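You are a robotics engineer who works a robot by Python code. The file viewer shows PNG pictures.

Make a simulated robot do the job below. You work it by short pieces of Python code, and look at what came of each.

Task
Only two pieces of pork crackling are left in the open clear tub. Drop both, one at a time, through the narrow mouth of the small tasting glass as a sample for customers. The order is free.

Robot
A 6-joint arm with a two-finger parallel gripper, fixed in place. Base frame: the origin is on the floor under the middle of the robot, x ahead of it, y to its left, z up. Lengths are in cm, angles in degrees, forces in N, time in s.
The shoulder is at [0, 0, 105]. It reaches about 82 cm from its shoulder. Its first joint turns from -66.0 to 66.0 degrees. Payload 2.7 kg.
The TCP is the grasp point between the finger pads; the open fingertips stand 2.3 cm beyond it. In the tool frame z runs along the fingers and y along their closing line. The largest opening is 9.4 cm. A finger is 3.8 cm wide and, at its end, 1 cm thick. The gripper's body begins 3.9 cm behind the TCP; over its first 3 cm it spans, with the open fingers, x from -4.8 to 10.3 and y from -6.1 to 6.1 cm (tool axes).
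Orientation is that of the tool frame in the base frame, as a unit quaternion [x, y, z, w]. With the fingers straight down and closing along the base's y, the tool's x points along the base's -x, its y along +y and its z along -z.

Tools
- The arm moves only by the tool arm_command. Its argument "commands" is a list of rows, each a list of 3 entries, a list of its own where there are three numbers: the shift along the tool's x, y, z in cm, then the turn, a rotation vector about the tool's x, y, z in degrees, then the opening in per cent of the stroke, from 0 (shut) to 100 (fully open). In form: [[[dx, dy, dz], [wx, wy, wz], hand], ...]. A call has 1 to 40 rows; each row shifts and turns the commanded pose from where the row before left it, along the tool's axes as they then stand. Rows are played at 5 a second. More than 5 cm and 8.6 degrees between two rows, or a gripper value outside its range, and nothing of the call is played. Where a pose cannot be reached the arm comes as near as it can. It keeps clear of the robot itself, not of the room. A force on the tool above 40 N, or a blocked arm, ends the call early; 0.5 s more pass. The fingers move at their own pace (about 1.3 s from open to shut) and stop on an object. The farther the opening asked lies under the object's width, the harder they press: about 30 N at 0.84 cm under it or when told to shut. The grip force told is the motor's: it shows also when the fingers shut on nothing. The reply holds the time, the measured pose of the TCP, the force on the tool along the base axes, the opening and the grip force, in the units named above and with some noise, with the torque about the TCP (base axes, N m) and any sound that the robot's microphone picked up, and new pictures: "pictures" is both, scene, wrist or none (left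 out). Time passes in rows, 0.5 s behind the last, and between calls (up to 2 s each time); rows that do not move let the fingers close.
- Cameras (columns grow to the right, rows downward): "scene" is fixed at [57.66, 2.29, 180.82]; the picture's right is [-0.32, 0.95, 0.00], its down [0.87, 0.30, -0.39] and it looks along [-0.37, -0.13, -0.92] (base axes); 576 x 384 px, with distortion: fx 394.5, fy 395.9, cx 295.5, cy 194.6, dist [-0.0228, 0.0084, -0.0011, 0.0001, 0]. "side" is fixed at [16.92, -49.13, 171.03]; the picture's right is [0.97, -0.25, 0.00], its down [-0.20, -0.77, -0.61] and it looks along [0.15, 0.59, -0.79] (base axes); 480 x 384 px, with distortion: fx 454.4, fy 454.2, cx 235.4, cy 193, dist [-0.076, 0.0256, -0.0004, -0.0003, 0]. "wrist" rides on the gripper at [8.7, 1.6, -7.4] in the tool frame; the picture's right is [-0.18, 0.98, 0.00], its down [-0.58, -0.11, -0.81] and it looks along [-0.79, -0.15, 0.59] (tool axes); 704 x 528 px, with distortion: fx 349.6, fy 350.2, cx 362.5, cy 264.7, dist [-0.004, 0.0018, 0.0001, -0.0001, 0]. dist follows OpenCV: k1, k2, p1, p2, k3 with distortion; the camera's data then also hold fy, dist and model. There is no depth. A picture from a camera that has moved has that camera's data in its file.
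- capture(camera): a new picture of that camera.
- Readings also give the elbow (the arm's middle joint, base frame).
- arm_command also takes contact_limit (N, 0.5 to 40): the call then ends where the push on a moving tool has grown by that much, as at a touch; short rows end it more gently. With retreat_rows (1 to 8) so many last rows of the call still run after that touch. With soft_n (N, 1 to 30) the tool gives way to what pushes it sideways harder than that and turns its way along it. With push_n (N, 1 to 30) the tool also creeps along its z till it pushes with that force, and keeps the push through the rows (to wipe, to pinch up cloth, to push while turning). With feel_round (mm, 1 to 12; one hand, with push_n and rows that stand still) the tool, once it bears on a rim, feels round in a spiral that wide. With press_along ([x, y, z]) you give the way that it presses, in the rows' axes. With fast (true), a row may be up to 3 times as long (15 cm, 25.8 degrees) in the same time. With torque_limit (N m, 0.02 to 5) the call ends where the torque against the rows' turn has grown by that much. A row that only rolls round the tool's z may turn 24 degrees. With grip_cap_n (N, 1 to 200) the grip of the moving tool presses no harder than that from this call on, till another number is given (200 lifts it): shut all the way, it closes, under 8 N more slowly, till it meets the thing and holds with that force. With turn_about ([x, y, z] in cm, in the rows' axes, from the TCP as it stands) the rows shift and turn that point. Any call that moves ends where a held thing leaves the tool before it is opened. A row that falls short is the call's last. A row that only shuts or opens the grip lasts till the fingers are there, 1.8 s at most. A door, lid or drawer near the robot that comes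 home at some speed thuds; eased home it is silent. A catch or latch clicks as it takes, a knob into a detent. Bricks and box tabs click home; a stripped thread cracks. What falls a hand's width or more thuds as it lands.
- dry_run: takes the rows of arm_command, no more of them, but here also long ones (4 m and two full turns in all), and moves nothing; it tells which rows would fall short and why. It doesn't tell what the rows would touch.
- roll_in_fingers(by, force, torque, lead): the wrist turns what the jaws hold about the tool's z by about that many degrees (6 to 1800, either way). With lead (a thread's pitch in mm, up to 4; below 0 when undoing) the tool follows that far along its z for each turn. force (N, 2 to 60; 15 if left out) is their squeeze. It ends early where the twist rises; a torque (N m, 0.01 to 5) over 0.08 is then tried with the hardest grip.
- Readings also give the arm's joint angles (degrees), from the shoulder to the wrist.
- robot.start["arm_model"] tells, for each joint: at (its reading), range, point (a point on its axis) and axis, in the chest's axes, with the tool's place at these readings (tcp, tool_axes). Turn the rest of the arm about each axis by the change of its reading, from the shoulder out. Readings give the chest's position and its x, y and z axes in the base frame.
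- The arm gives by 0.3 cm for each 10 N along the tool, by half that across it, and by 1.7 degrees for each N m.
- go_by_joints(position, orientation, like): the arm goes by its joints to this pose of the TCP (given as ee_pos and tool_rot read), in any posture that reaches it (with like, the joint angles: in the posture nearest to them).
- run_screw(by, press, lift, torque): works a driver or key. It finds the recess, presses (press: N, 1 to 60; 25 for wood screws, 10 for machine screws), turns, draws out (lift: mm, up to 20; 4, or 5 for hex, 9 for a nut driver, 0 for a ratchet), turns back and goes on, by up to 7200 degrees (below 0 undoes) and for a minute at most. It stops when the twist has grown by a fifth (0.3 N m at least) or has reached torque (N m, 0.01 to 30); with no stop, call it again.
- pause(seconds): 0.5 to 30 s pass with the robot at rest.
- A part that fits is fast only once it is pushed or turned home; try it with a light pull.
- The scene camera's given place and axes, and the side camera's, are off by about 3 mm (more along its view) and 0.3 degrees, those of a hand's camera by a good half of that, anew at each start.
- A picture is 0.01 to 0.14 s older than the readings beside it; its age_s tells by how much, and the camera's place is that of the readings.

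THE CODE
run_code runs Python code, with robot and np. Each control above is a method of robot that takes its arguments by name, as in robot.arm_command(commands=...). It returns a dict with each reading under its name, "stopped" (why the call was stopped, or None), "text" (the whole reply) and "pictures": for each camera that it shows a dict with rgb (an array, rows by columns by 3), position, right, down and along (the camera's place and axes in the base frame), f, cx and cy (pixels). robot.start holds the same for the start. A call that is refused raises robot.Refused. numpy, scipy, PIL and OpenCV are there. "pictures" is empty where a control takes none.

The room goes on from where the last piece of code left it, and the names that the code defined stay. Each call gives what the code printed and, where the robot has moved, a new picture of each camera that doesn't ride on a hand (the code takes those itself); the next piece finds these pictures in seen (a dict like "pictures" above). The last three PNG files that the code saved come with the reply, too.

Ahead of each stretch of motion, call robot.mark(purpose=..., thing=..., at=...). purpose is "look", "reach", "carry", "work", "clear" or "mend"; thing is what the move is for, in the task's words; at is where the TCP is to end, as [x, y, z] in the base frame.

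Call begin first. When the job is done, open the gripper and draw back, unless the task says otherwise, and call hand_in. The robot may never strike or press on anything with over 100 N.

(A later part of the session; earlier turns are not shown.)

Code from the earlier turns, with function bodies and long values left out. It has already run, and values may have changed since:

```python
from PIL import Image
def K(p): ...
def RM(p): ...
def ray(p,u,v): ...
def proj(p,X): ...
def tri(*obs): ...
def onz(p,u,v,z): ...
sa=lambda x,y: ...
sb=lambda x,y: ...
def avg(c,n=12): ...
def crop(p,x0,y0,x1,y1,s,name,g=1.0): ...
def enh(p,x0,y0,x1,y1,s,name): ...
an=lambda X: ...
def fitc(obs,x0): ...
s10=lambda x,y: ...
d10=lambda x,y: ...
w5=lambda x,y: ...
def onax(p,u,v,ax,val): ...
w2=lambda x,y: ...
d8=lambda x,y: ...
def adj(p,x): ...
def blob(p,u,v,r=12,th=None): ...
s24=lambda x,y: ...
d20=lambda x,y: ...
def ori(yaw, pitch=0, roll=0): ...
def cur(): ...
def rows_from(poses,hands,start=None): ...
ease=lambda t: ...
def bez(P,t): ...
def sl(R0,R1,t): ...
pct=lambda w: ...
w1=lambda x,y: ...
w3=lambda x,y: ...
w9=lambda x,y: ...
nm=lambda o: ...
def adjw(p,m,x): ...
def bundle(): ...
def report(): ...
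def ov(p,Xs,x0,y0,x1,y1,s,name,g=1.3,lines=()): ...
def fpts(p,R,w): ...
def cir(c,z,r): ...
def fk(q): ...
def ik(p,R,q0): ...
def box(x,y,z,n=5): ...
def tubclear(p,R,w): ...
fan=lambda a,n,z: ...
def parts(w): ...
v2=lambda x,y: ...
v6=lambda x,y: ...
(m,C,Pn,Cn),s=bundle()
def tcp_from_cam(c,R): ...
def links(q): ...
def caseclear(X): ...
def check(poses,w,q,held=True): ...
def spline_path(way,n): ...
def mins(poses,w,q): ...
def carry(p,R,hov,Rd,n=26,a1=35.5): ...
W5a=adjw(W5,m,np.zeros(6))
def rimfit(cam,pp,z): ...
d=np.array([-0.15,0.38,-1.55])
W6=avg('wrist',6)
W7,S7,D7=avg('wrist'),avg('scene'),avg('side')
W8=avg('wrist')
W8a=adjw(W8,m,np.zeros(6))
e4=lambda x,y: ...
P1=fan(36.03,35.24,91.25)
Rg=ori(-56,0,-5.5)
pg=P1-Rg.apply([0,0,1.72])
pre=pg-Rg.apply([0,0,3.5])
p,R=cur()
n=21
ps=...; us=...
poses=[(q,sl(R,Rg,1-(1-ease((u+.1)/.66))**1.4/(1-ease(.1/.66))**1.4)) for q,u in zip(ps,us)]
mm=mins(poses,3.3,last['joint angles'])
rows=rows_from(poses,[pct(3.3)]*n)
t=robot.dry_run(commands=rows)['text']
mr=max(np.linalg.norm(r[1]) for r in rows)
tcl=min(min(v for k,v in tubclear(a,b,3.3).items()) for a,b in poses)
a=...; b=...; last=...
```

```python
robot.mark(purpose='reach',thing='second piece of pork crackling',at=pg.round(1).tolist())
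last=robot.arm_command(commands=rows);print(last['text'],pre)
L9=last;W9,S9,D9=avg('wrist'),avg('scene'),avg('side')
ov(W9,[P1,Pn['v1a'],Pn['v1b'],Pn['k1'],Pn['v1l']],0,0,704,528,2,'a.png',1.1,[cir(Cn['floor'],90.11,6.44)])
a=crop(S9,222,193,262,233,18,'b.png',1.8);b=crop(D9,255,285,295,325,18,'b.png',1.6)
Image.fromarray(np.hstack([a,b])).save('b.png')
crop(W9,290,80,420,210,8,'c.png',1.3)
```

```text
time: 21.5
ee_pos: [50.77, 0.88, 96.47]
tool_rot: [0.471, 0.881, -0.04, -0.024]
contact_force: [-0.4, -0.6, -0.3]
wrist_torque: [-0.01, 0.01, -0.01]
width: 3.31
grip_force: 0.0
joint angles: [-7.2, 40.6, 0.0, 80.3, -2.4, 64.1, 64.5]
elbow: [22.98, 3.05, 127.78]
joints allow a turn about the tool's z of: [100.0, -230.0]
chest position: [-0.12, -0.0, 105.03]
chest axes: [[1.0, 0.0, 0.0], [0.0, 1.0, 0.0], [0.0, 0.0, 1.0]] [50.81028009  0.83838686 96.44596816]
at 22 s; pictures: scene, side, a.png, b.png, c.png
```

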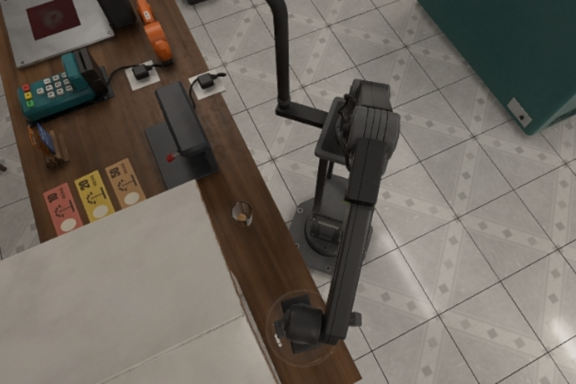

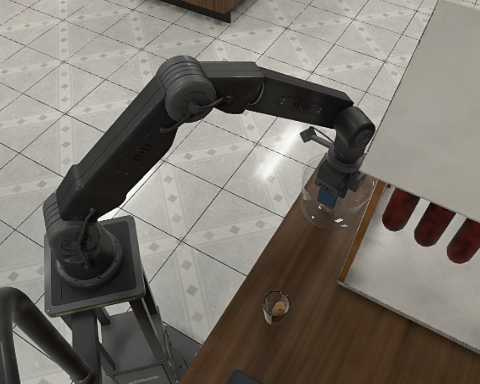

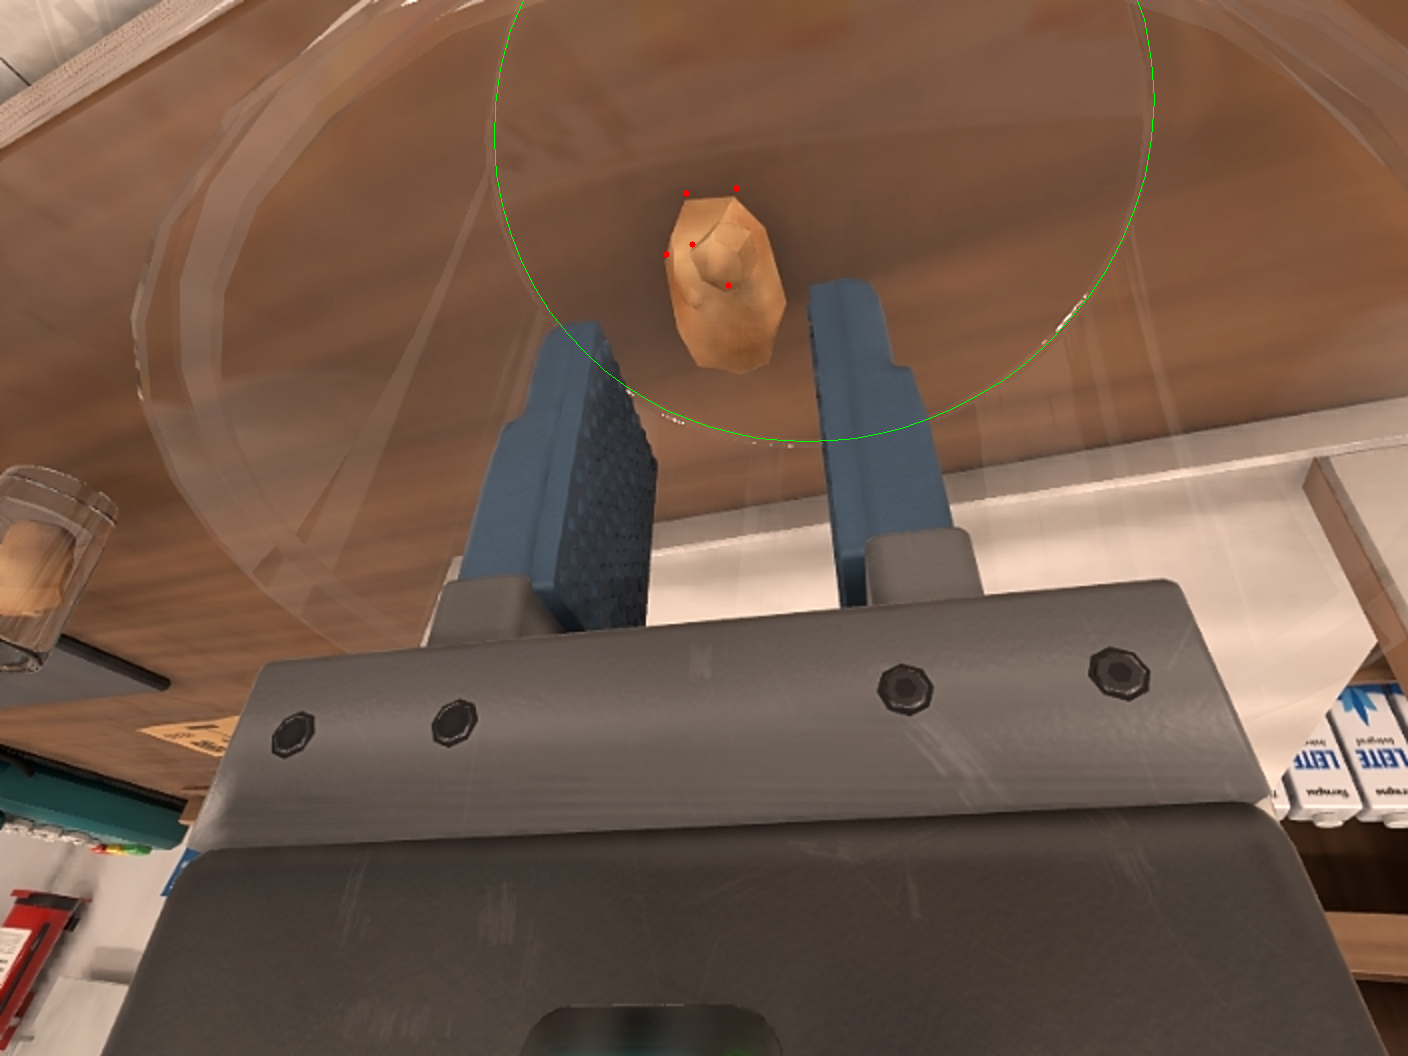

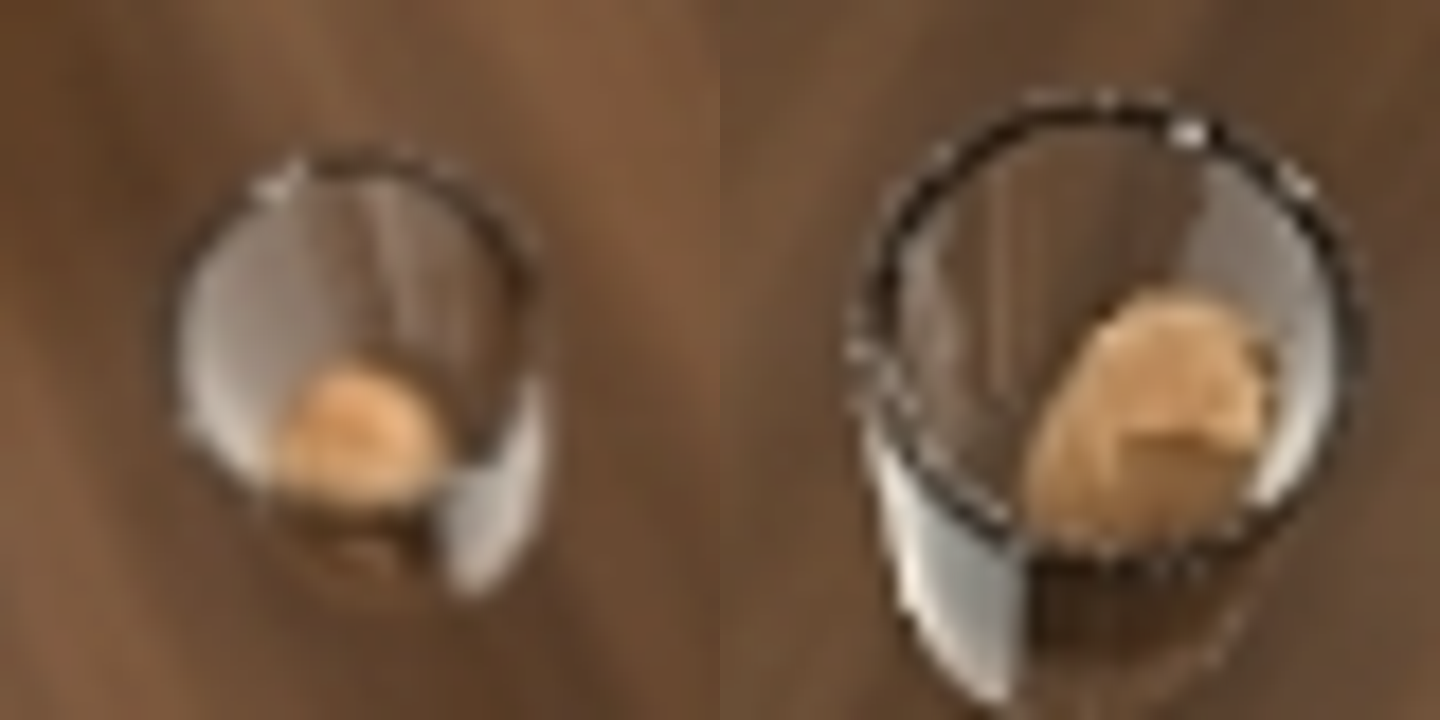

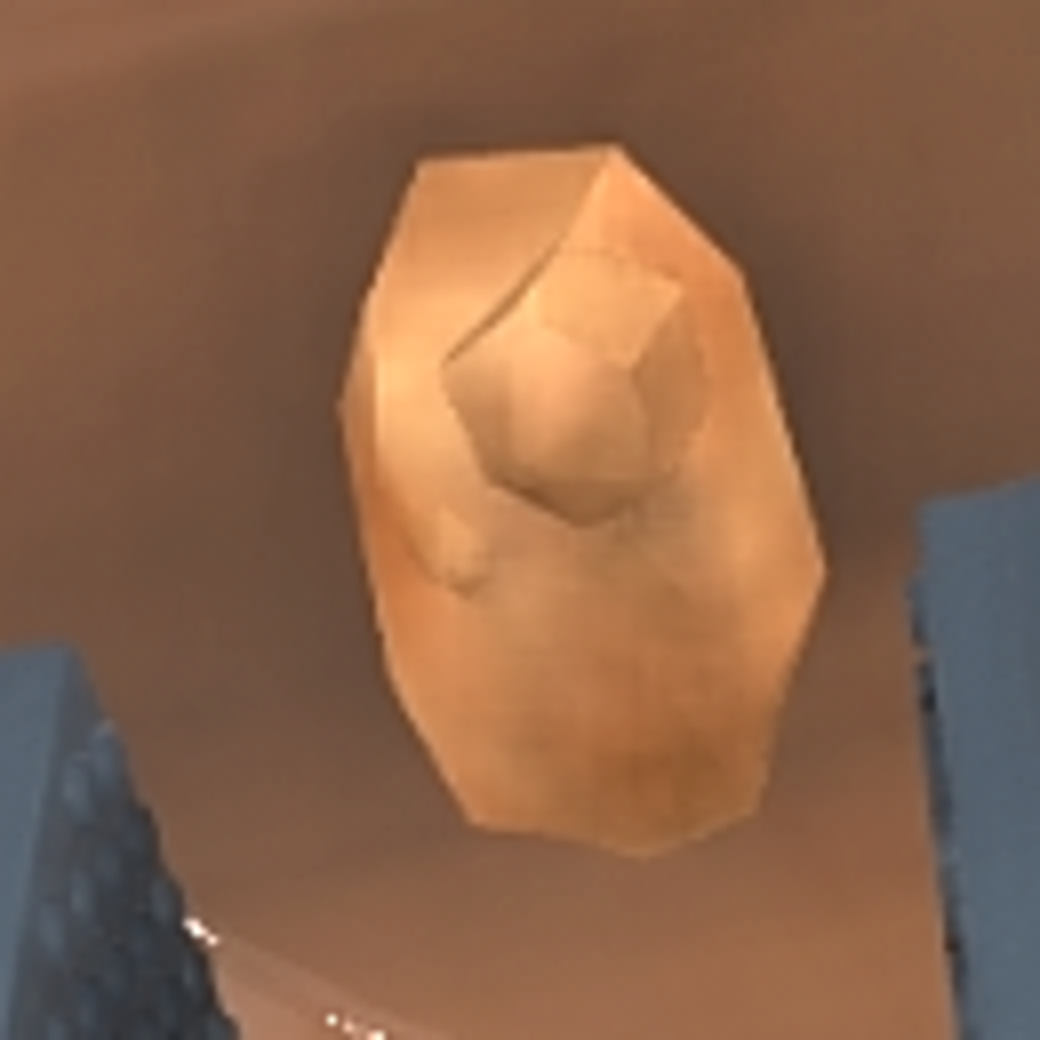

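```python
W9a=adjw(W9,m,np.zeros(6));G=np.array([32.17,-19.42,95.95])
ov(W9a,[],0,220,80,345,9,'a.png',1.4,[cir(G,G[2],2.4),cir(G,90,1.85),cir(G,91.3,1.5)])
def same(c,p): q=dict(C[c]);q['rgb']=p['rgb'];return q
D9a,S9a=same('D',D9),same('S',S9)
g9=lambda x,y:(W8a,305+x/9-.5,140+y/9-.5);d18=lambda x,y:(D9a,255+(x-720)/18-.5,285+y/18-.5)
print(tri(g9(597,708),d18(1118,435)),tri(g9(665,770),d18(1190,430)),tri(g9(820,870),d18(1250,450)),tri(g9(750,640),d18(1185,360)))
Q=np.array([an(onz(W9a,290+x/8-.5,80+y/8-.5,91.2)) for x,y in[(338,410),(390,680),(742,272),(828,570)]]);print(Q)
w8=lambda x,y:(W9a,290+x/8-.5,80+y/8-.5);u9=lambda x,y:(C['W1'],)+w9(x,y)[1:]
p,R=cur()
for a,b in [((420,160),(245,243)),((615,145),(413,245)),((742,272),(495,360)),((828,570),(527,640)),((757,812),(460,830)),((475,822),(230,820)),((390,680),(165,680)),((338,410),(165,430)),((645,858),(355,875))]:
    X,e=tri(w8(*a),u9(*b));print(R.inv().apply(X-p).round(2),e)
```

```text
(array([ 32.27, -19.81,  93.96]), [0.03, 0.03]) (array([ 32.83, -20.01,  94.28]), [0.06, 0.06]) (array([ 33.63, -20.19,  93.62]), [0.11, 0.11]) (array([ 33.02, -19.24,  94.17]), [0.08, 0.08])
[[35.01 34.3  91.2 ]
 [34.55 35.93 91.2 ]
 [37.22 34.24 91.2 ]
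 [37.1  35.98 91.2 ]]
[ 1.79 -0.5   5.56] [0.02, 0.02]
[2.03 0.5  4.89] [0.0, 0.0]
[1.44 0.99 4.7 ] [0.01, 0.01]
[-0.41  1.22  4.9 ] [0.01, 0.01]
[-1.31  0.69  4.17] [0.01, 0.01]
[-1.33 -0.86  4.43] [0.01, 0.01]
[-0.56 -1.2   4.8 ] [0.03, 0.03]
[ 1.01 -1.06  4.84] [0.03, 0.03]
[-1.85 -0.    4.56] [0.0, 0.0]
at 22 s; pictures: a.png
```

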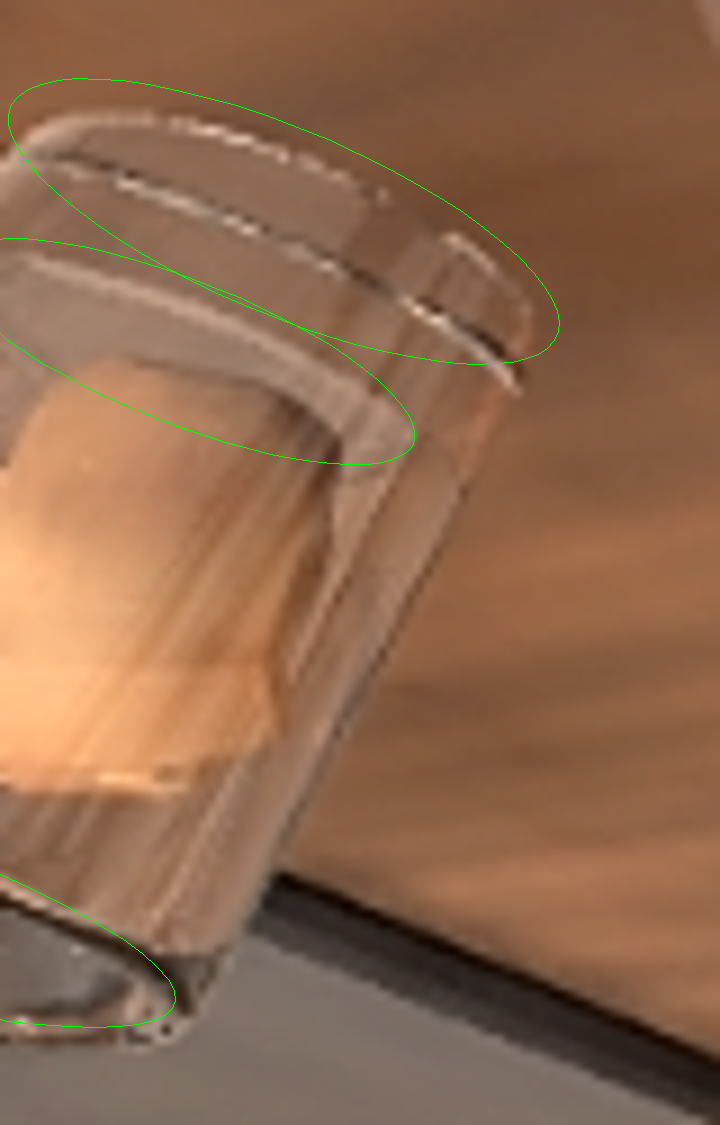

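```python
h=pct(3.3)
rows=[[[0.008,0,dz],[0,0,0],h] for dz in (0.5,0.5,0.5,0.5,0.5,0.4,0.27,0.13)]
last=robot.arm_command(commands=rows,contact_limit=4,grip_cap_n=8);print(last['text'])
if not last['stopped']:
    W10a=avg('wrist',4)
    last=robot.arm_command(commands=[[[0,0,0],[0,0,0],0]],grip_cap_n=8);print(last['text'])
    L10=last;W10=avg('wrist')
    a=crop(W10a,220,120,460,320,3,'a.png',1.3);b=crop(W10,220,120,460,320,3,'a.png',1.3)
    Image.fromarray(np.hstack([a,b])).save('a.png')
```

```text
time: 23.4
ee_pos: [50.48, 0.83, 93.22]
tool_rot: [0.471, 0.881, -0.04, -0.024]
contact_force: [0.0, -0.2, -0.5]
wrist_torque: [-0.03, 0.03, -0.02]
width: 3.31
grip_force: 0.0
joint angles: [-7.1, 42.8, 0.0, 82.7, -2.5, 59.4, 64.6]
elbow: [23.6, 3.02, 126.35]
joints allow a turn about the tool's z of: [100.0, -230.0]
chest position: [-0.12, -0.0, 105.03]
chest axes: [[1.0, 0.0, 0.0], [0.0, 1.0, 0.0], [0.0, 0.0, 1.0]]
time: 24.5
ee_pos: [50.49, 0.83, 93.22]
tool_rot: [0.471, 0.881, -0.04, -0.024]
contact_force: [0.2, -0.2, -0.8]
mean force: [-0.12, -0.16, 0.06]
wrist_torque: [-0.02, 0.03, 0.0]
width: 2.29
grip_force: 5.6
joint angles: [-7.1, 42.8, 0.0, 82.7, -2.5, 59.4, 64.6]
elbow: [23.6, 3.02, 126.35]
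joints allow a turn about the tool's z of: [100.0, -230.0]
chest position: [-0.12, -0.0, 105.03]
chest axes: [[1.0, 0.0, 0.0], [0.0, 1.0, 0.0], [0.0, 0.0, 1.0]]
at 25 s; pictures: scene, side, a.png
```

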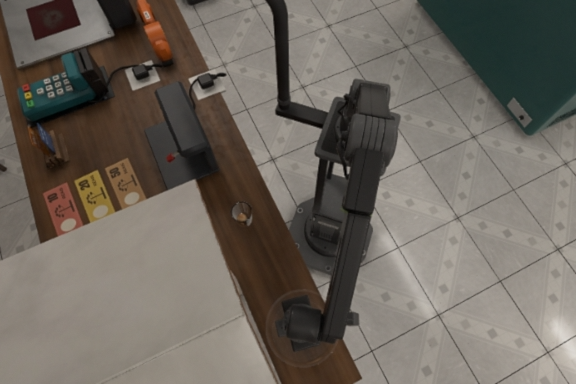

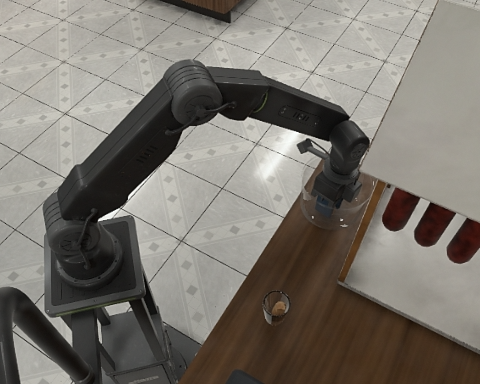

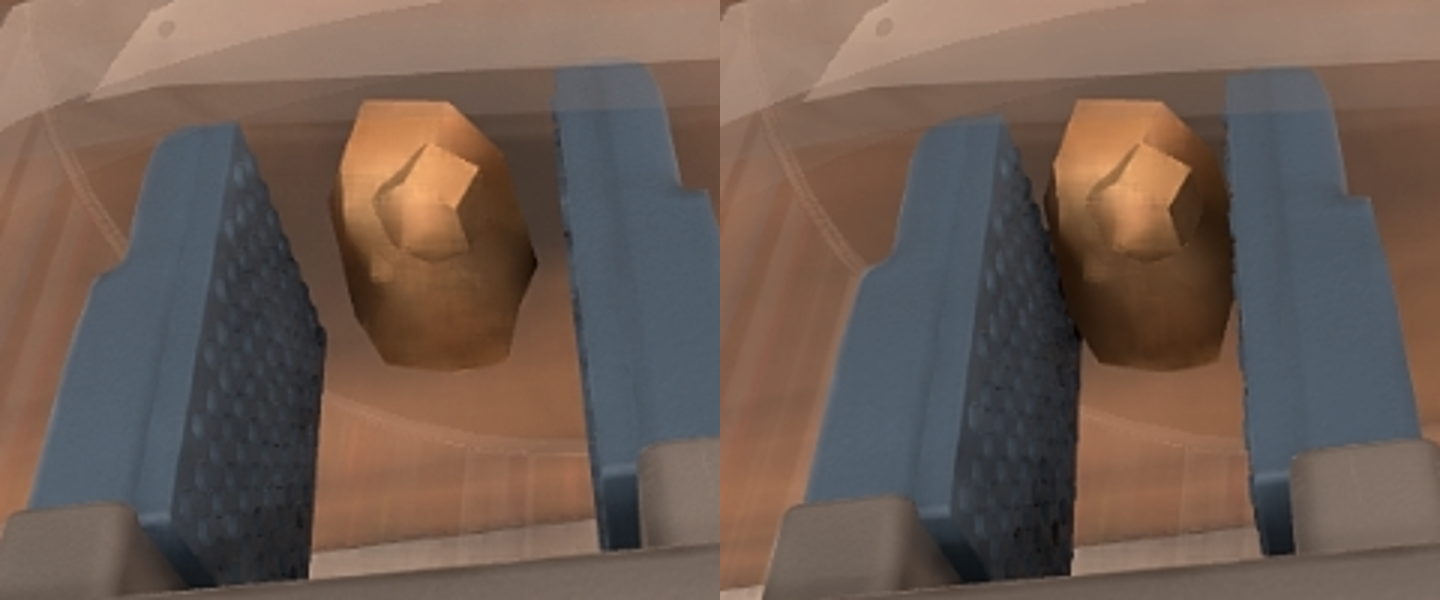

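```python
import time
def cross(a,b): return np.stack([a[1]*b[2]-a[2]*b[1],a[2]*b[0]-a[0]*b[2],a[0]*b[1]-a[1]*b[0]])
def simdrop(cfg,rep=14,T=0.7,seed=0):
    rng=np.random.default_rng(seed);c=np.repeat(np.array(cfg,float),rep,0);n=len(c);U=lambda a,b:rng.uniform(a,b,n)
    mu=U(.3,.8);zr=96.2;zf=91.35
    r=[U(1.02,1.12),U(1.08,1.18)];hl=[U(1.65,1.8)-r[0],U(1.9,2.0)-r[1]];kr=U(.3,.55)
    az=np.radians(U(-35,-5));ti=np.radians(U(12,20));u0=np.stack([np.sin(ti)*np.cos(az),np.sin(ti)*np.sin(az),np.cos(ti)])
    top=np.stack([(1.83-r[0])*np.cos(az),(1.83-r[0])*np.sin(az),zf+r[0]+2*hl[0]*u0[2]]);x0=top-u0*hl[0]
    yw=np.radians(c[:,0]+U(-4,4));pt=np.radians(c[:,1]+U(-8,0))
    u1=np.stack([-np.cos(yw)*np.cos(pt),-np.sin(yw)*np.cos(pt),np.sin(pt)]);up=np.stack([np.cos(yw)*np.sin(pt),np.sin(yw)*np.sin(pt),np.cos(pt)])
    pr=np.radians(abs(c[:,1]));zc=zr+.4+1.9*np.sin(pr)+.55*np.cos(pr)
    x1=np.stack([-c[:,2]*np.cos(yw)+c[:,3]*np.sin(yw)+rng.normal(0,.1,n),-c[:,2]*np.sin(yw)-c[:,3]*np.cos(yw)+rng.normal(0,.1,n),zc])
    kn=u1*1.3+up*.95
    x=[x0,x1];u=[u0,u1];v=[0*x0,0*x0];w=[0*x0,0*x0];dt=2.5e-4;k=6e4;cd=U(150,300);Ia,It=.55,1.0
    def contact(nrm,pen,vrel):
        vn=(vrel*nrm).sum(0);fn=np.where(pen>0,np.maximum(k*pen-cd*vn,0),0);vt=vrel-vn*nrm;s=np.sqrt((vt*vt).sum(0))+1e-9
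        return nrm*fn-vt/s*np.minimum(mu*fn,700*s)
    def wall(p,rad):
        rr=np.hypot(p[0],p[1])+1e-9;a0,a1,b0,b1=1.67,zf,2.35-1.67,zr-.15-zf
        t=np.clip(((rr-a0)*b0+(p[2]-a1)*b1)/(b0*b0+b1*b1),0,1);dr=rr-a0-t*b0;dz=p[2]-a1-t*b1;d=np.hypot(dr,dz)
        return np.stack([dr/d*p[0]/rr,dr/d*p[1]/rr,dz/d]),rad+.16-d
    Z=np.zeros((3,n));Z[2]=1
    for it in range(int(T/dt)):
        F=[-981*Z,-981*Z];M=[0*Z,0*Z]
        for b,o,rad in((0,u[0]*hl[0],r[0]),(0,-u[0]*hl[0],r[0]),(1,u[1]*hl[1],r[1]),(1,-u[1]*hl[1],r[1]),(1,0*Z,r[1]),(1,kn,kr)):
            nr,pen=wall(x[b]+o,rad);a=o-nr*rad;f=contact(nr,pen,v[b]+cross(w[b],a));F[b]=F[b]+f;M[b]=M[b]+cross(a,f)
        o=-u[0]*hl[0];a=o-Z*r[0];f=contact(Z,zf-(x[0]+a)[2],v[0]+cross(w[0],a));F[0]=F[0]+f;M[0]=M[0]+cross(a,f)
        d=x[1]-x[0];s0=hl[0].copy()
        for j in range(3):
            s1=np.clip(((u[0]*s0-d)*u[1]).sum(0),-hl[1],hl[1]);s0=np.clip(((d+u[1]*s1)*u[0]).sum(0),-hl[0],hl[0])
        e=d+u[1]*s1-u[0]*s0;l=np.sqrt((e*e).sum(0));nr=e/l;a1=u[1]*s1-nr*r[1];a0=u[0]*s0+nr*r[0]
        f=contact(nr,r[0]+r[1]-l,v[1]+cross(w[1],a1)-v[0]-cross(w[0],a0));F[1]=F[1]+f;M[1]=M[1]+cross(a1,f);F[0]=F[0]-f;M[0]=M[0]-cross(a0,f)
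        for b in(0,1):
            ma=(M[b]*u[b]).sum(0)*u[b];v[b]=v[b]+F[b]*dt;w[b]=w[b]*(1-3*dt)+(ma/Ia+(M[b]-ma)/It)*dt;x[b]=x[b]+v[b]*dt;u[b]=u[b]+cross(w[b],u[b])*dt;u[b]/=np.sqrt((u[b]**2).sum(0))
        kn=kn+cross(w[1],kn)*dt
    return x[1][2].reshape(-1,rep),np.hypot(x[1][0],x[1][1]).reshape(-1,rep)
cfg=[(y,p_,a,b) for y in(-62,-80,-100) for p_ in(0,25,45,55) for a in(0,.25,.5) for b in(0,.3,.6)]
t0=time.time();zz,rr=simdrop(cfg);print(time.time()-t0)
for c,z,r_ in zip(cfg,zz,rr):
    ok=r_<2;print(c,'out',int((~ok).sum()),'mean %.2f max %.2f'%(z[ok].mean(),z[ok].max()) if ok.any() else '')
print('lamp',[an(onz(W5a,383/2,597/2,z)) for z in(90.2,91)],an(onz(C['D'],705/3,1108/3,103.5)),an(onz(C['S'],417/2,288/2,103.5)))
```

```text
3.3164432048797607
(-62, 0, 0, 0) out 0 mean 95.46 max 95.59
(-62, 0, 0, 0.3) out 0 mean 95.43 max 95.56
(-62, 0, 0, 0.6) out 0 mean 95.46 max 95.58
(-62, 0, 0.25, 0) out 0 mean 95.46 max 95.60
(-62, 0, 0.25, 0.3) out 0 mean 95.48 max 95.68
(-62, 0, 0.25, 0.6) out 0 mean 95.51 max 95.61
(-62, 0, 0.5, 0) out 0 mean 95.56 max 95.86
(-62, 0, 0.5, 0.3) out 0 mean 95.55 max 95.67
(-62, 0, 0.5, 0.6) out 0 mean 95.56 max 95.69
(-62, 25, 0, 0) out 0 mean 95.48 max 95.70
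(-62, 25, 0, 0.3) out 0 mean 95.50 max 95.64
(-62, 25, 0, 0.6) out 0 mean 95.58 max 95.75
(-62, 25, 0.25, 0) out 0 mean 95.60 max 95.89
(-62, 25, 0.25, 0.3) out 0 mean 95.64 max 95.90
(-62, 25, 0.25, 0.6) out 0 mean 95.69 max 95.90
(-62, 25, 0.5, 0) out 0 mean 95.73 max 96.03
(-62, 25, 0.5, 0.3) out 0 mean 95.75 max 95.94
(-62, 25, 0.5, 0.6) out 0 mean 95.81 max 95.96
(-62, 45, 0, 0) out 0 mean 95.68 max 95.88
(-62, 45, 0, 0.3) out 0 mean 95.66 max 95.89
(-62, 45, 0, 0.6) out 0 mean 95.80 max 95.93
(-62, 45, 0.25, 0) out 0 mean 95.69 max 95.88
(-62, 45, 0.25, 0.3) out 0 mean 95.81 max 95.94
(-62, 45, 0.25, 0.6) out 0 mean 95.72 max 95.91
(-62, 45, 0.5, 0) out 0 mean 95.85 max 96.02
(-62, 45, 0.5, 0.3) out 0 mean 95.90 max 96.11
(-62, 45, 0.5, 0.6) out 0 mean 95.83 max 95.99
(-62, 55, 0, 0) out 0 mean 95.78 max 96.19
(-62, 55, 0, 0.3) out 0 mean 95.78 max 95.96
(-62, 55, 0, 0.6) out 0 mean 95.81 max 96.04
(-62, 55, 0.25, 0) out 0 mean 95.86 max 96.01
(-62, 55, 0.25, 0.3) out 0 mean 95.88 max 96.07
(-62, 55, 0.25, 0.6) out 0 mean 95.87 max 96.03
(-62, 55, 0.5, 0) out 0 mean 95.94 max 96.06
(-62, 55, 0.5, 0.3) out 0 mean 95.91 max 96.05
(-62, 55, 0.5, 0.6) out 0 mean 95.91 max 96.03
(-80, 0, 0, 0) out 0 mean 95.39 max 95.49
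(-80, 0, 0, 0.3) out 0 mean 95.40 max 95.56
(-80, 0, 0, 0.6) out 0 mean 95.40 max 95.58
(-80, 0, 0.25, 0) out 0 mean 95.41 max 95.51
(-80, 0, 0.25, 0.3) out 0 mean 95.43 max 95.57
(-80, 0, 0.25, 0.6) out 0 mean 95.43 max 95.52
(-80, 0, 0.5, 0) out 0 mean 95.48 max 95.81
(-80, 0, 0.5, 0.3) out 0 mean 95.50 max 95.68
(-80, 0, 0.5, 0.6) out 0 mean 95.53 max 95.71
(-80, 25, 0, 0) out 0 mean 95.43 max 95.59
(-80, 25, 0, 0.3) out 0 mean 95.44 max 95.61
(-80, 25, 0, 0.6) out 0 mean 95.48 max 95.63
(-80, 25, 0.25, 0) out 0 mean 95.45 max 95.62
(-80, 25, 0.25, 0.3) out 0 mean 95.59 max 95.80
(-80, 25, 0.25, 0.6) out 0 mean 95.63 max 95.87
(-80, 25, 0.5, 0) out 0 mean 95.64 max 96.02
(-80, 25, 0.5, 0.3) out 0 mean 95.72 max 95.90
(-80, 25, 0.5, 0.6) out 0 mean 95.73 max 95.90
(-80, 45, 0, 0) out 0 mean 95.55 max 95.76
(-80, 45, 0, 0.3) out 0 mean 95.66 max 95.81
(-80, 45, 0, 0.6) out 0 mean 95.63 max 95.86
(-80, 45, 0.25, 0) out 0 mean 95.73 max 95.94
(-80, 45, 0.25, 0.3) out 0 mean 95.69 max 95.83
(-80, 45, 0.25, 0.6) out 0 mean 95.67 max 95.80
(-80, 45, 0.5, 0) out 0 mean 95.79 max 95.96
(-80, 45, 0.5, 0.3) out 0 mean 95.75 max 95.96
(-80, 45, 0.5, 0.6) out 0 mean 95.79 max 95.92
(-80, 55, 0, 0) out 0 mean 95.69 max 95.86
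(-80, 55, 0, 0.3) out 0 mean 95.72 max 95.88
(-80, 55, 0, 0.6) out 0 mean 95.72 max 95.91
(-80, 55, 0.25, 0) out 0 mean 95.75 max 95.94
(-80, 55, 0.25, 0.3) out 0 mean 95.75 max 95.93
(-80, 55, 0.25, 0.6) out 0 mean 95.74 max 95.91
(-80, 55, 0.5, 0) out 0 mean 95.81 max 95.96
(-80, 55, 0.5, 0.3) out 0 mean 95.82 max 95.99
(-80, 55, 0.5, 0.6) out 0 mean 95.78 max 95.99
(-100, 0, 0, 0) out 0 mean 95.37 max 95.53
(-100, 0, 0, 0.3) out 0 mean 95.39 max 95.54
(-100, 0, 0, 0.6) out 0 mean 95.42 max 95.55
(-100, 0, 0.25, 0) out 0 mean 95.41 max 95.53
(-100, 0, 0.25, 0.3) out 0 mean 95.40 max 95.62
(-100, 0, 0.25, 0.6) out 0 mean 95.43 max 95.58
(-100, 0, 0.5, 0) out 0 mean 95.47 max 95.58
(-100, 0, 0.5, 0.3) out 0 mean 95.47 max 95.62
(-100, 0, 0.5, 0.6) out 0 mean 95.45 max 95.59
(-100, 25, 0, 0) out 0 mean 95.38 max 95.51
(-100, 25, 0, 0.3) out 0 mean 95.40 max 95.56
(-100, 25, 0, 0.6) out 0 mean 95.46 max 95.59
(-100, 25, 0.25, 0) out 0 mean 95.39 max 95.51
(-100, 25, 0.25, 0.3) out 0 mean 95.44 max 95.56
(-100, 25, 0.25, 0.6) out 0 mean 95.50 max 95.68
(-100, 25, 0.5, 0) out 0 mean 95.55 max 95.82
(-100, 25, 0.5, 0.3) out 0 mean 95.60 max 95.75
(-100, 25, 0.5, 0.6) out 0 mean 95.60 max 95.83
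(-100, 45, 0, 0) out 0 mean 95.49 max 95.76
(-100, 45, 0, 0.3) out 0 mean 95.54 max 95.65
(-100, 45, 0, 0.6) out 0 mean 95.53 max 95.69
(-100, 45, 0.25, 0) out 0 mean 95.55 max 95.73
(-100, 45, 0.25, 0.3) out 0 mean 95.58 max 95.82
(-100, 45, 0.25, 0.6) out 0 mean 95.61 max 95.82
(-100, 45, 0.5, 0) out 0 mean 95.63 max 95.77
(-100, 45, 0.5, 0.3) out 0 mean 95.73 max 95.90
(-100, 45, 0.5, 0.6) out 0 mean 95.65 max 95.92
(-100, 55, 0, 0) out 0 mean 95.60 max 95.80
(-100, 55, 0, 0.3) out 0 mean 95.67 max 95.81
(-100, 55, 0, 0.6) out 0 mean 95.67 max 95.96
(-100, 55, 0.25, 0) out 0 mean 95.62 max 95.83
(-100, 55, 0.25, 0.3) out 0 mean 95.65 max 95.85
(-100, 55, 0.25, 0.6) out 0 mean 95.69 max 95.87
(-100, 55, 0.5, 0) out 0 mean 95.74 max 95.93
(-100, 55, 0.5, 0.3) out 0 mean 95.77 max 95.97
(-100, 55, 0.5, 0.6) out 0 mean 95.64 max 95.87
lamp [array([-6.14, 37.01, 90.2 ]), array([-5.55, 37.03, 91.  ])] [ -6.46  37.17 103.5 ] [ -6.05  37.14 103.5 ]
at 25 s; pictures: none, as the robot has not moved
```

```python
G=np.array([32.15,-19.40,96.2]);PC=np.array([0,0,1.75]);Rd=ori(-92,-25)
hov=G+[-0.15,0,3.0]-Rd.apply(PC)
p,R=cur();n=24
ps,us=spline_path([p,p-R.apply([0,0,5]),fan(35.3,34.9,103.2),fan(29,34.2,105.4),fan(17,34.2,104.6),fan(10.2,36.0,102.8),hov],n)
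poses=[(q,sl(R,Rd,ease((u-.25)/.75))) for q,u in zip(ps,us)]
check(poses,2.4,last['joint angles']);mm=mins(poses,2.4,last['joint angles'])
rows=rows_from(poses,[0]*n);t=robot.dry_run(commands=rows)['text'];mr=max(np.linalg.norm(r[1]) for r in rows);print(t,mr)
if min(mm)>2.7 and 'every row' in t:
    robot.mark(purpose='carry',thing='second piece of pork crackling to the tasting glass',at=(hov-[0,0,1.3]).round(1).tolist())
    last=robot.arm_command(commands=rows);print(last['text'],hov)
    L11=last;W11,S11,D11=avg('wrist'),avg('scene'),avg('side')
    W11a=adjw(W11,m,np.zeros(6))
    ov(W11a,[],250,70,450,270,6,'a.png',1.3,[cir(G,G[2]-.1,2.47),cir(G,90.2,1.8)]);crop(W11,250,70,450,270,6,'b.png',1.3)
```

```text
[36.34 35.13 93.4 ] [-7. 43.  0. 82. -2. 60. 65.] (3.1, 30.0) 0.59 2.24
[36.46 35.16 93.95] [-7. 43.  0. 82. -2. 60. 65.] (3.1, 30.0) 0.73 2.37
[36.6  35.19 94.86] [-7. 42.  0. 81. -2. 62. 65.] (3.1, 30.1) 0.92 2.55
[36.71 35.22 96.12] [-7. 41.  0. 80. -2. 64. 65.] (3.0, 30.2) 1.75 2.71
[36.74 35.23 97.73] [-7. 40.  0. 79. -2. 66. 65.] (3.0, 30.3) 2.94 2.82
[36.58 35.19 99.8 ] [-7. 38.  0. 78. -2. 68. 65.] (3.1, 30.5) 4.74 2.8
[ 35.92  35.03 102.09] [-7. 35.  0. 78. -2. 71. 64.] (3.2, 30.6) 7.05 2.33
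[ 34.98  34.84 103.52] [-7. 33.  0. 80. -2. 72. 64.] (3.4, 30.8) 8.64 2.17
[ 33.18  34.56 104.51] [-5. 30.  0. 83. -2. 72. 63.] (3.6, 30.9) 9.49 2.54
[ 30.83  34.29 105.2 ] [-3. 26.  0. 87. -0. 72. 62.] (3.6, 29.8) 9.92 3.0
[ 28.58  34.2  105.4 ] [-0. 24.  0. 90.  2. 71. 62.] (3.2, 27.4) 9.87 3.06
[ 26.44  34.2  105.35] [ 3. 22.  0. 93.  4. 70. 61.] (2.6, 25.1) 9.77 3.59
[ 24.25  34.2  105.25] [ 6. 20.  0. 95.  7. 70. 60.] (2.1, 22.7) 10.08 4.73
[ 22.05  34.2  105.09] [10. 19.  0. 98. 10. 70. 59.] (2.2, 20.3) 10.72 6.24
[ 19.86  34.2  104.9 ] [ 13.  17.   0. 100.  14.  70.  58.] (2.7, 17.9) 11.62 7.94
[ 17.72  34.2  104.68] [ 17.  17.   0. 101.  16.  71.  57.] (2.7, 15.6) 12.82 9.73
[ 15.59  34.32 104.41] [ 22.  16.   0. 103.  19.  71.  55.] (3.3, 13.3) 14.27 11.55
[ 13.43  34.84 103.97] [ 26.  17.   0. 103.  20.  72.  54.] (2.9, 11.0) 15.89 13.43
[ 11.56  35.49 103.4 ] [ 29.  18.   0. 103.  21.  73.  52.] (4.2, 9.0) 17.35 15.09
[ 10.23  35.99 102.82] [ 32.  19.   0. 102.  22.  73.  50.] (5.8, 7.4) 18.39 16.31
[  9.35  36.35 102.1 ] [ 33.  20.   0. 102.  22.  72.  49.] (7.0, 6.3) 18.98 17.12
[  8.79  36.63 101.39] [ 34.  21.   0. 102.  22.  72.  48.] (7.9, 5.5) 19.28 17.65
[  8.47  36.79 100.94] [ 34.  22.   0. 102.  22.  71.  48.] (8.3, 5.0) 19.29 17.97
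[  8.37  36.85 100.79] [ 35.  22.   0. 102.  22.  71.  47.] (8.4, 4.9) 19.28 18.08
every row is in reach 5.156582842348215
at 25 s; pictures: scene, side
```

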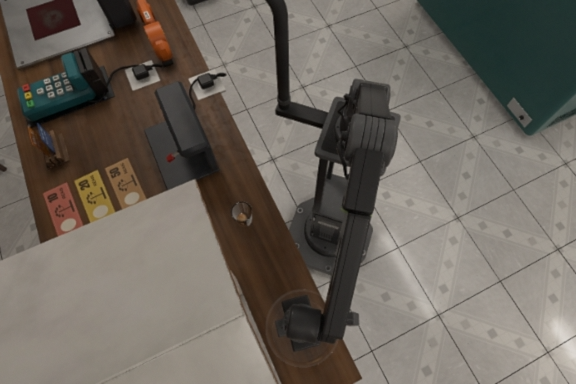

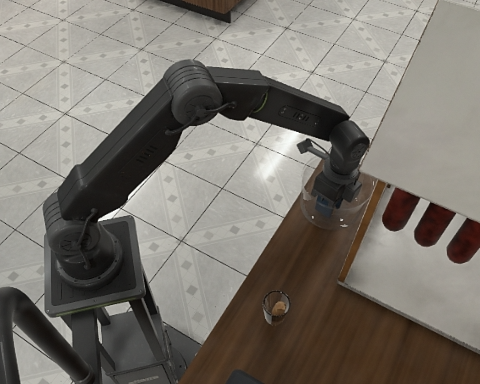

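```python
ps,us=spline_path([p,p-R.apply([0,0,5]),fan(35.3,34.8,103.2),fan(29,33.4,105.4),fan(17,33.0,104.6),fan(10.2,35.4,102.8),hov],n)
poses=[(q,sl(R,Rd,ease((u-.28)/.72))) for q,u in zip(ps,us)]
mm=mins(poses,2.4,last['joint angles']);print(mm)
rows=rows_from(poses,[0]*n);t=robot.dry_run(commands=rows)['text'];print(t)
if min(mm)>2.7 and 'every row' in t:
    robot.mark(purpose='carry',thing='second piece of pork crackling to the tasting glass',at=(hov-[0,0,1.3]).round(1).tolist())
    last=robot.arm_command(commands=rows);print(last['text'],hov)
    L11=last;W11,S11,D11=avg('wrist'),avg('scene'),avg('side')
    W11a=adjw(W11,m,np.zeros(6))
    ov(W11a,[],250,70,450,270,6,'a.png',1.3,[cir(G,G[2]-.1,2.47),cir(G,90.2,1.8)]);crop(W11,250,70,450,270,6,'b.png',1.3)
```

```text
[3.1, 3.1, 3.0, 3.0, 3.0, 3.1, 3.3, 3.6, 4.0, 4.4, 4.2, 3.8, 3.3, 3.2, 3.5, 4.0, 3.9, 3.7, 4.5, 6.0, 7.1, 8.0, 8.3, 8.4]
every row is in reach
time: 29.7
ee_pos: [31.99, -20.23, 100.86]
tool_rot: [0.701, 0.681, 0.151, -0.149]
contact_force: [-0.4, -0.9, -1.5]
wrist_torque: [0.0, -0.02, -0.03]
width: 2.29
grip_force: 6.1
joint angles: [34.5, 22.1, 0.0, 102.0, 21.5, 71.2, 47.4]
elbow: [12.1, -8.33, 133.84]
joints allow a turn about the tool's z of: [120.0, -220.0]
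chest position: [-0.12, -0.0, 105.03]
chest axes: [[1.0, 0.0, 0.0], [0.0, 1.0, 0.0], [0.0, 0.0, 1.0]] [ 31.97418896 -20.13913142 100.78603863]
at 30 s; pictures: scene, side, a.png, b.png
```

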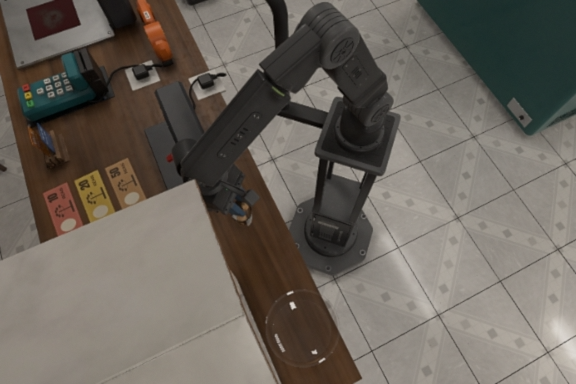

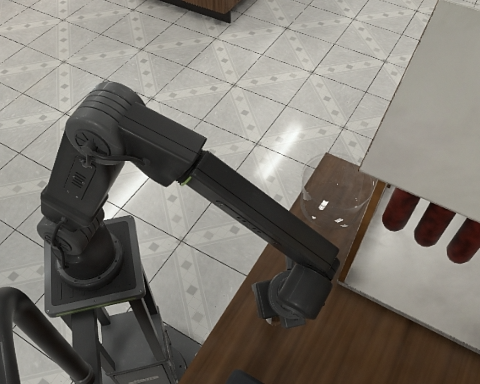

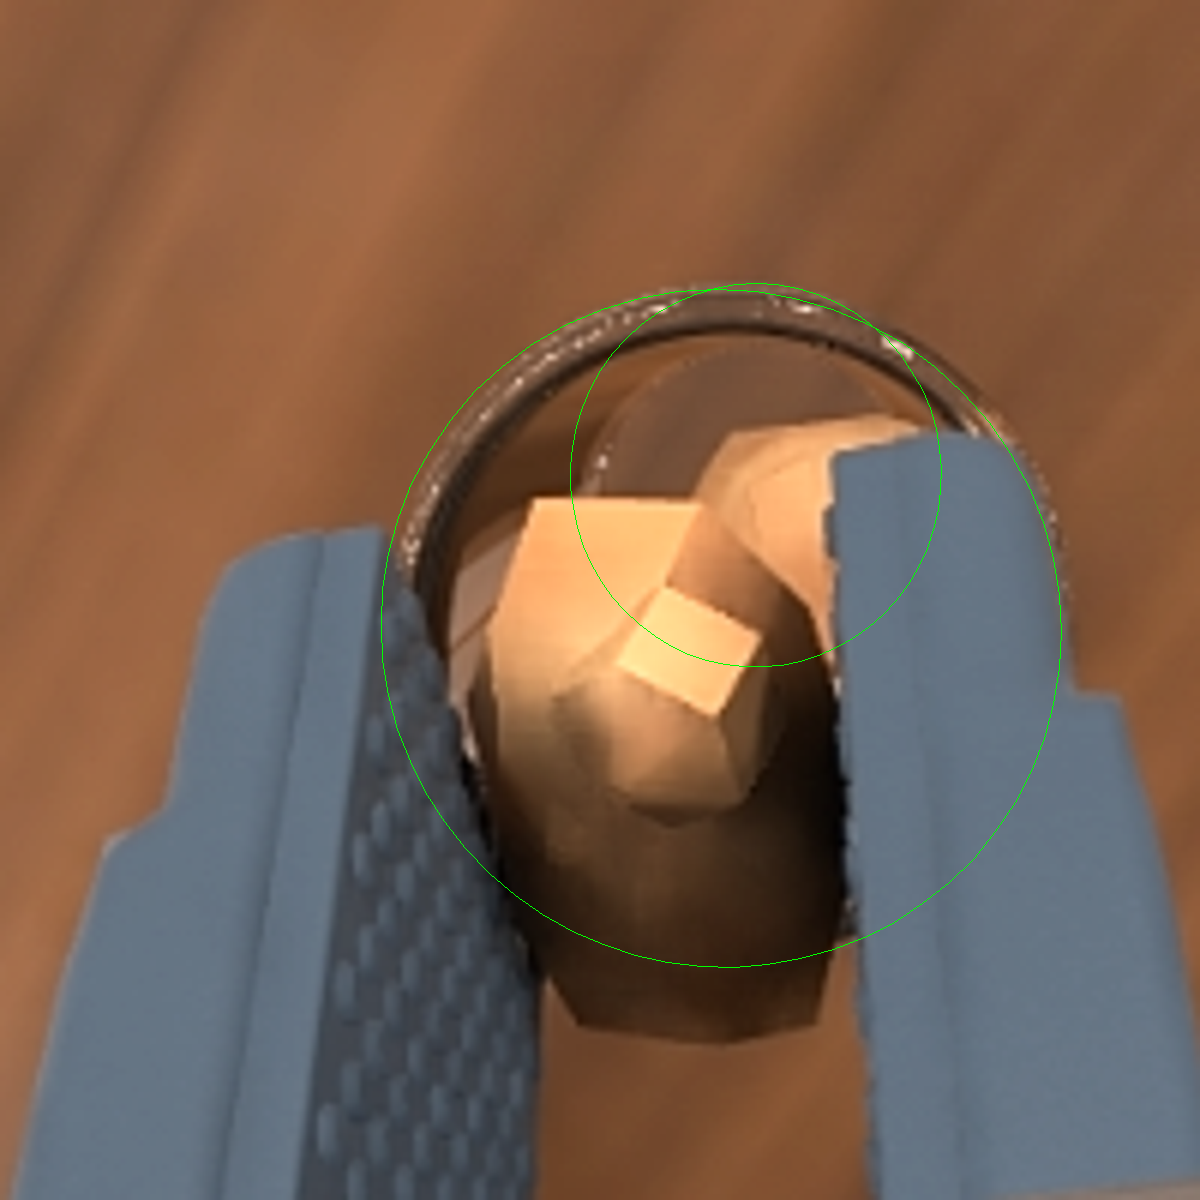

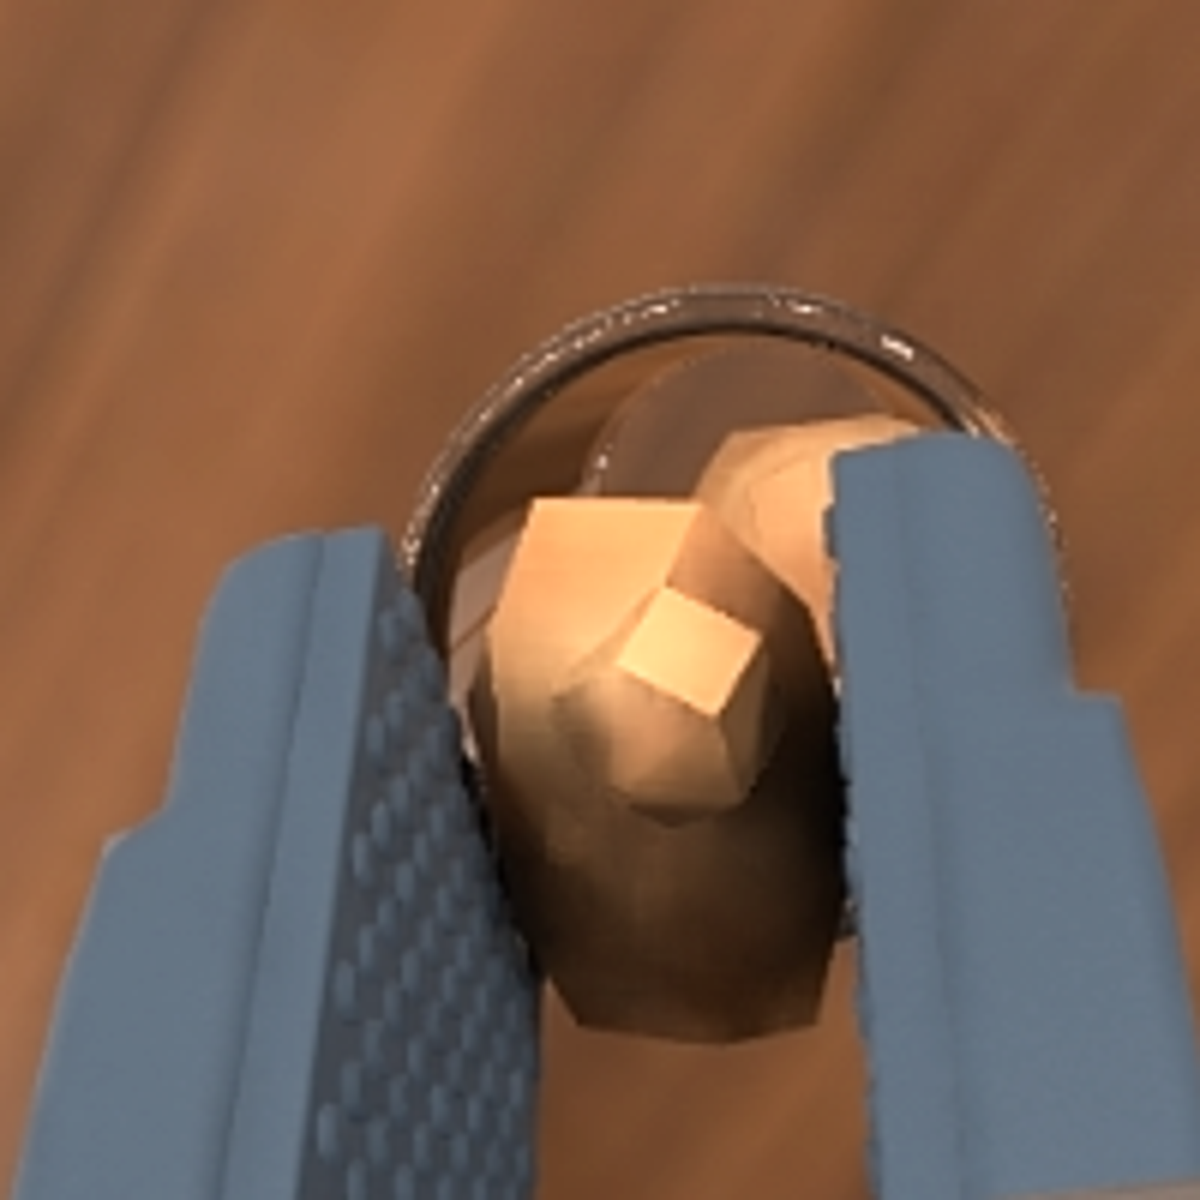

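```python
pp=[(250+x/6-.5,70+y/6-.5) for x,y in [(397,545),(430,468),(480,400),(560,335),(650,297),(740,284),(830,297),(920,343),(1005,432),(1055,530),(1070,610),(848,940)]]
for z in(95.9,96.1):print(rimfit(W11a,pp,z))
p,R=cur();pc=tcp_from_cam(W11,R);print('tcp',p,pc,fk(last['joint angles'])[0])
V=np.array([[1.73,-.5,2.29],[1.97,.5,1.62],[-1.91,0,1.29],[-1.39,-.86,1.16],[-1.37,.69,.9]])
print((pc+R.apply(V)).round(2));print(((proj(W11a,pc+R.apply(V))+.5-[250,70])*6).round())
print('low',(p+R.apply(parts(2.4)['fing']))[:,2].min())
```

```text
(array([ 32.20771668, -19.42623902,   2.48294368]), array([ 0.03, -0.  , -0.02, -0.02, -0.01,  0.01,  0.03,  0.01, -0.02,
       -0.  ,  0.01, -0.01]))
(array([ 32.22943325, -19.3727301 ,   2.45042523]), array([ 0.03, -0.  , -0.02, -0.02, -0.01,  0.01,  0.03,  0.01, -0.02,
       -0.  ,  0.01, -0.01]))
tcp [ 31.99 -20.23 100.86] [ 32.07027983 -20.2112314  100.87432065] [ 31.9941644  -20.24415008 100.85218174]
[[ 31.64 -17.67  99.51]
 [ 32.64 -17.76 100.22]
 [ 32.03 -21.41  98.91]
 [ 31.18 -20.97  99.25]
 [ 32.73 -21.1   99.49]]
[[ 530.  540.]
 [ 702.  555.]
 [ 730. 1078.]
 [ 585. 1060.]
 [ 827. 1061.]]
low 97.97233217752289
at 30 s; pictures: none, as the robot has not moved
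```

```python
p,R=cur();d=np.array([0,0.03,-1.35]);n=4
poses=[(p+d*ease(i/n),R) for i in range(1,n+1)]
robot.mark(purpose='carry',thing='second piece of pork crackling into the tasting glass',at=(p+d).round(1).tolist())
last=robot.arm_command(commands=rows_from(poses,[0]*n),contact_limit=3);print(last['text'])
W12=avg('wrist',6)
if not last['stopped']:
    robot.mark(purpose='clear',thing='second piece of pork crackling',at=(p+d).round(1).tolist())
    last=robot.arm_command(commands=[[[0,0,0],[0,0,0],pct(3.8)]]);print(last['text'])
W13,S13=avg('wrist'),avg('scene')
a=crop(W12,270,100,450,280,4,'a.png',1.3);b=crop(W13,270,100,450,280,4,'a.png',1.3)
Image.fromarray(np.hstack([a,b])).save('a.png')
crop(S13,215,185,265,235,14,'b.png',1.8)
```

```text
time: 31.0
ee_pos: [32.11, -20.27, 99.45]
tool_rot: [0.702, 0.679, 0.155, -0.15]
contact_force: [-0.6, -0.4, -0.6]
wrist_torque: [-0.03, 0.03, 0.02]
width: 2.29
grip_force: 5.1
joint angles: [34.7, 23.5, 0.0, 102.7, 22.3, 69.4, 46.3]
elbow: [12.53, -8.76, 133.26]
joints allow a turn about the tool's z of: [120.0, -210.0]
chest position: [-0.12, -0.0, 105.03]
chest axes: [[1.0, 0.0, 0.0], [0.0, 1.0, 0.0], [0.0, 0.0, 1.0]]
time: 32.1
ee_pos: [32.12, -20.26, 99.44]
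tool_rot: [0.702, 0.679, 0.155, -0.15]
contact_force: [0.1, -0.4, 0.3]
mean force: [-0.16, 0.04, -0.24]
wrist_torque: [-0.02, -0.02, 0.02]
width: 3.78
grip_force: 0.0
joint angles: [34.7, 23.5, 0.0, 102.7, 22.3, 69.4, 46.3]
elbow: [12.53, -8.76, 133.26]
joints allow a turn about the tool's z of: [120.0, -210.0]
chest position: [-0.12, -0.0, 105.03]
chest axes: [[1.0, 0.0, 0.0], [0.0, 1.0, 0.0], [0.0, 0.0, 1.0]]
at 32 s; pictures: scene, side, a.png, b.png
```

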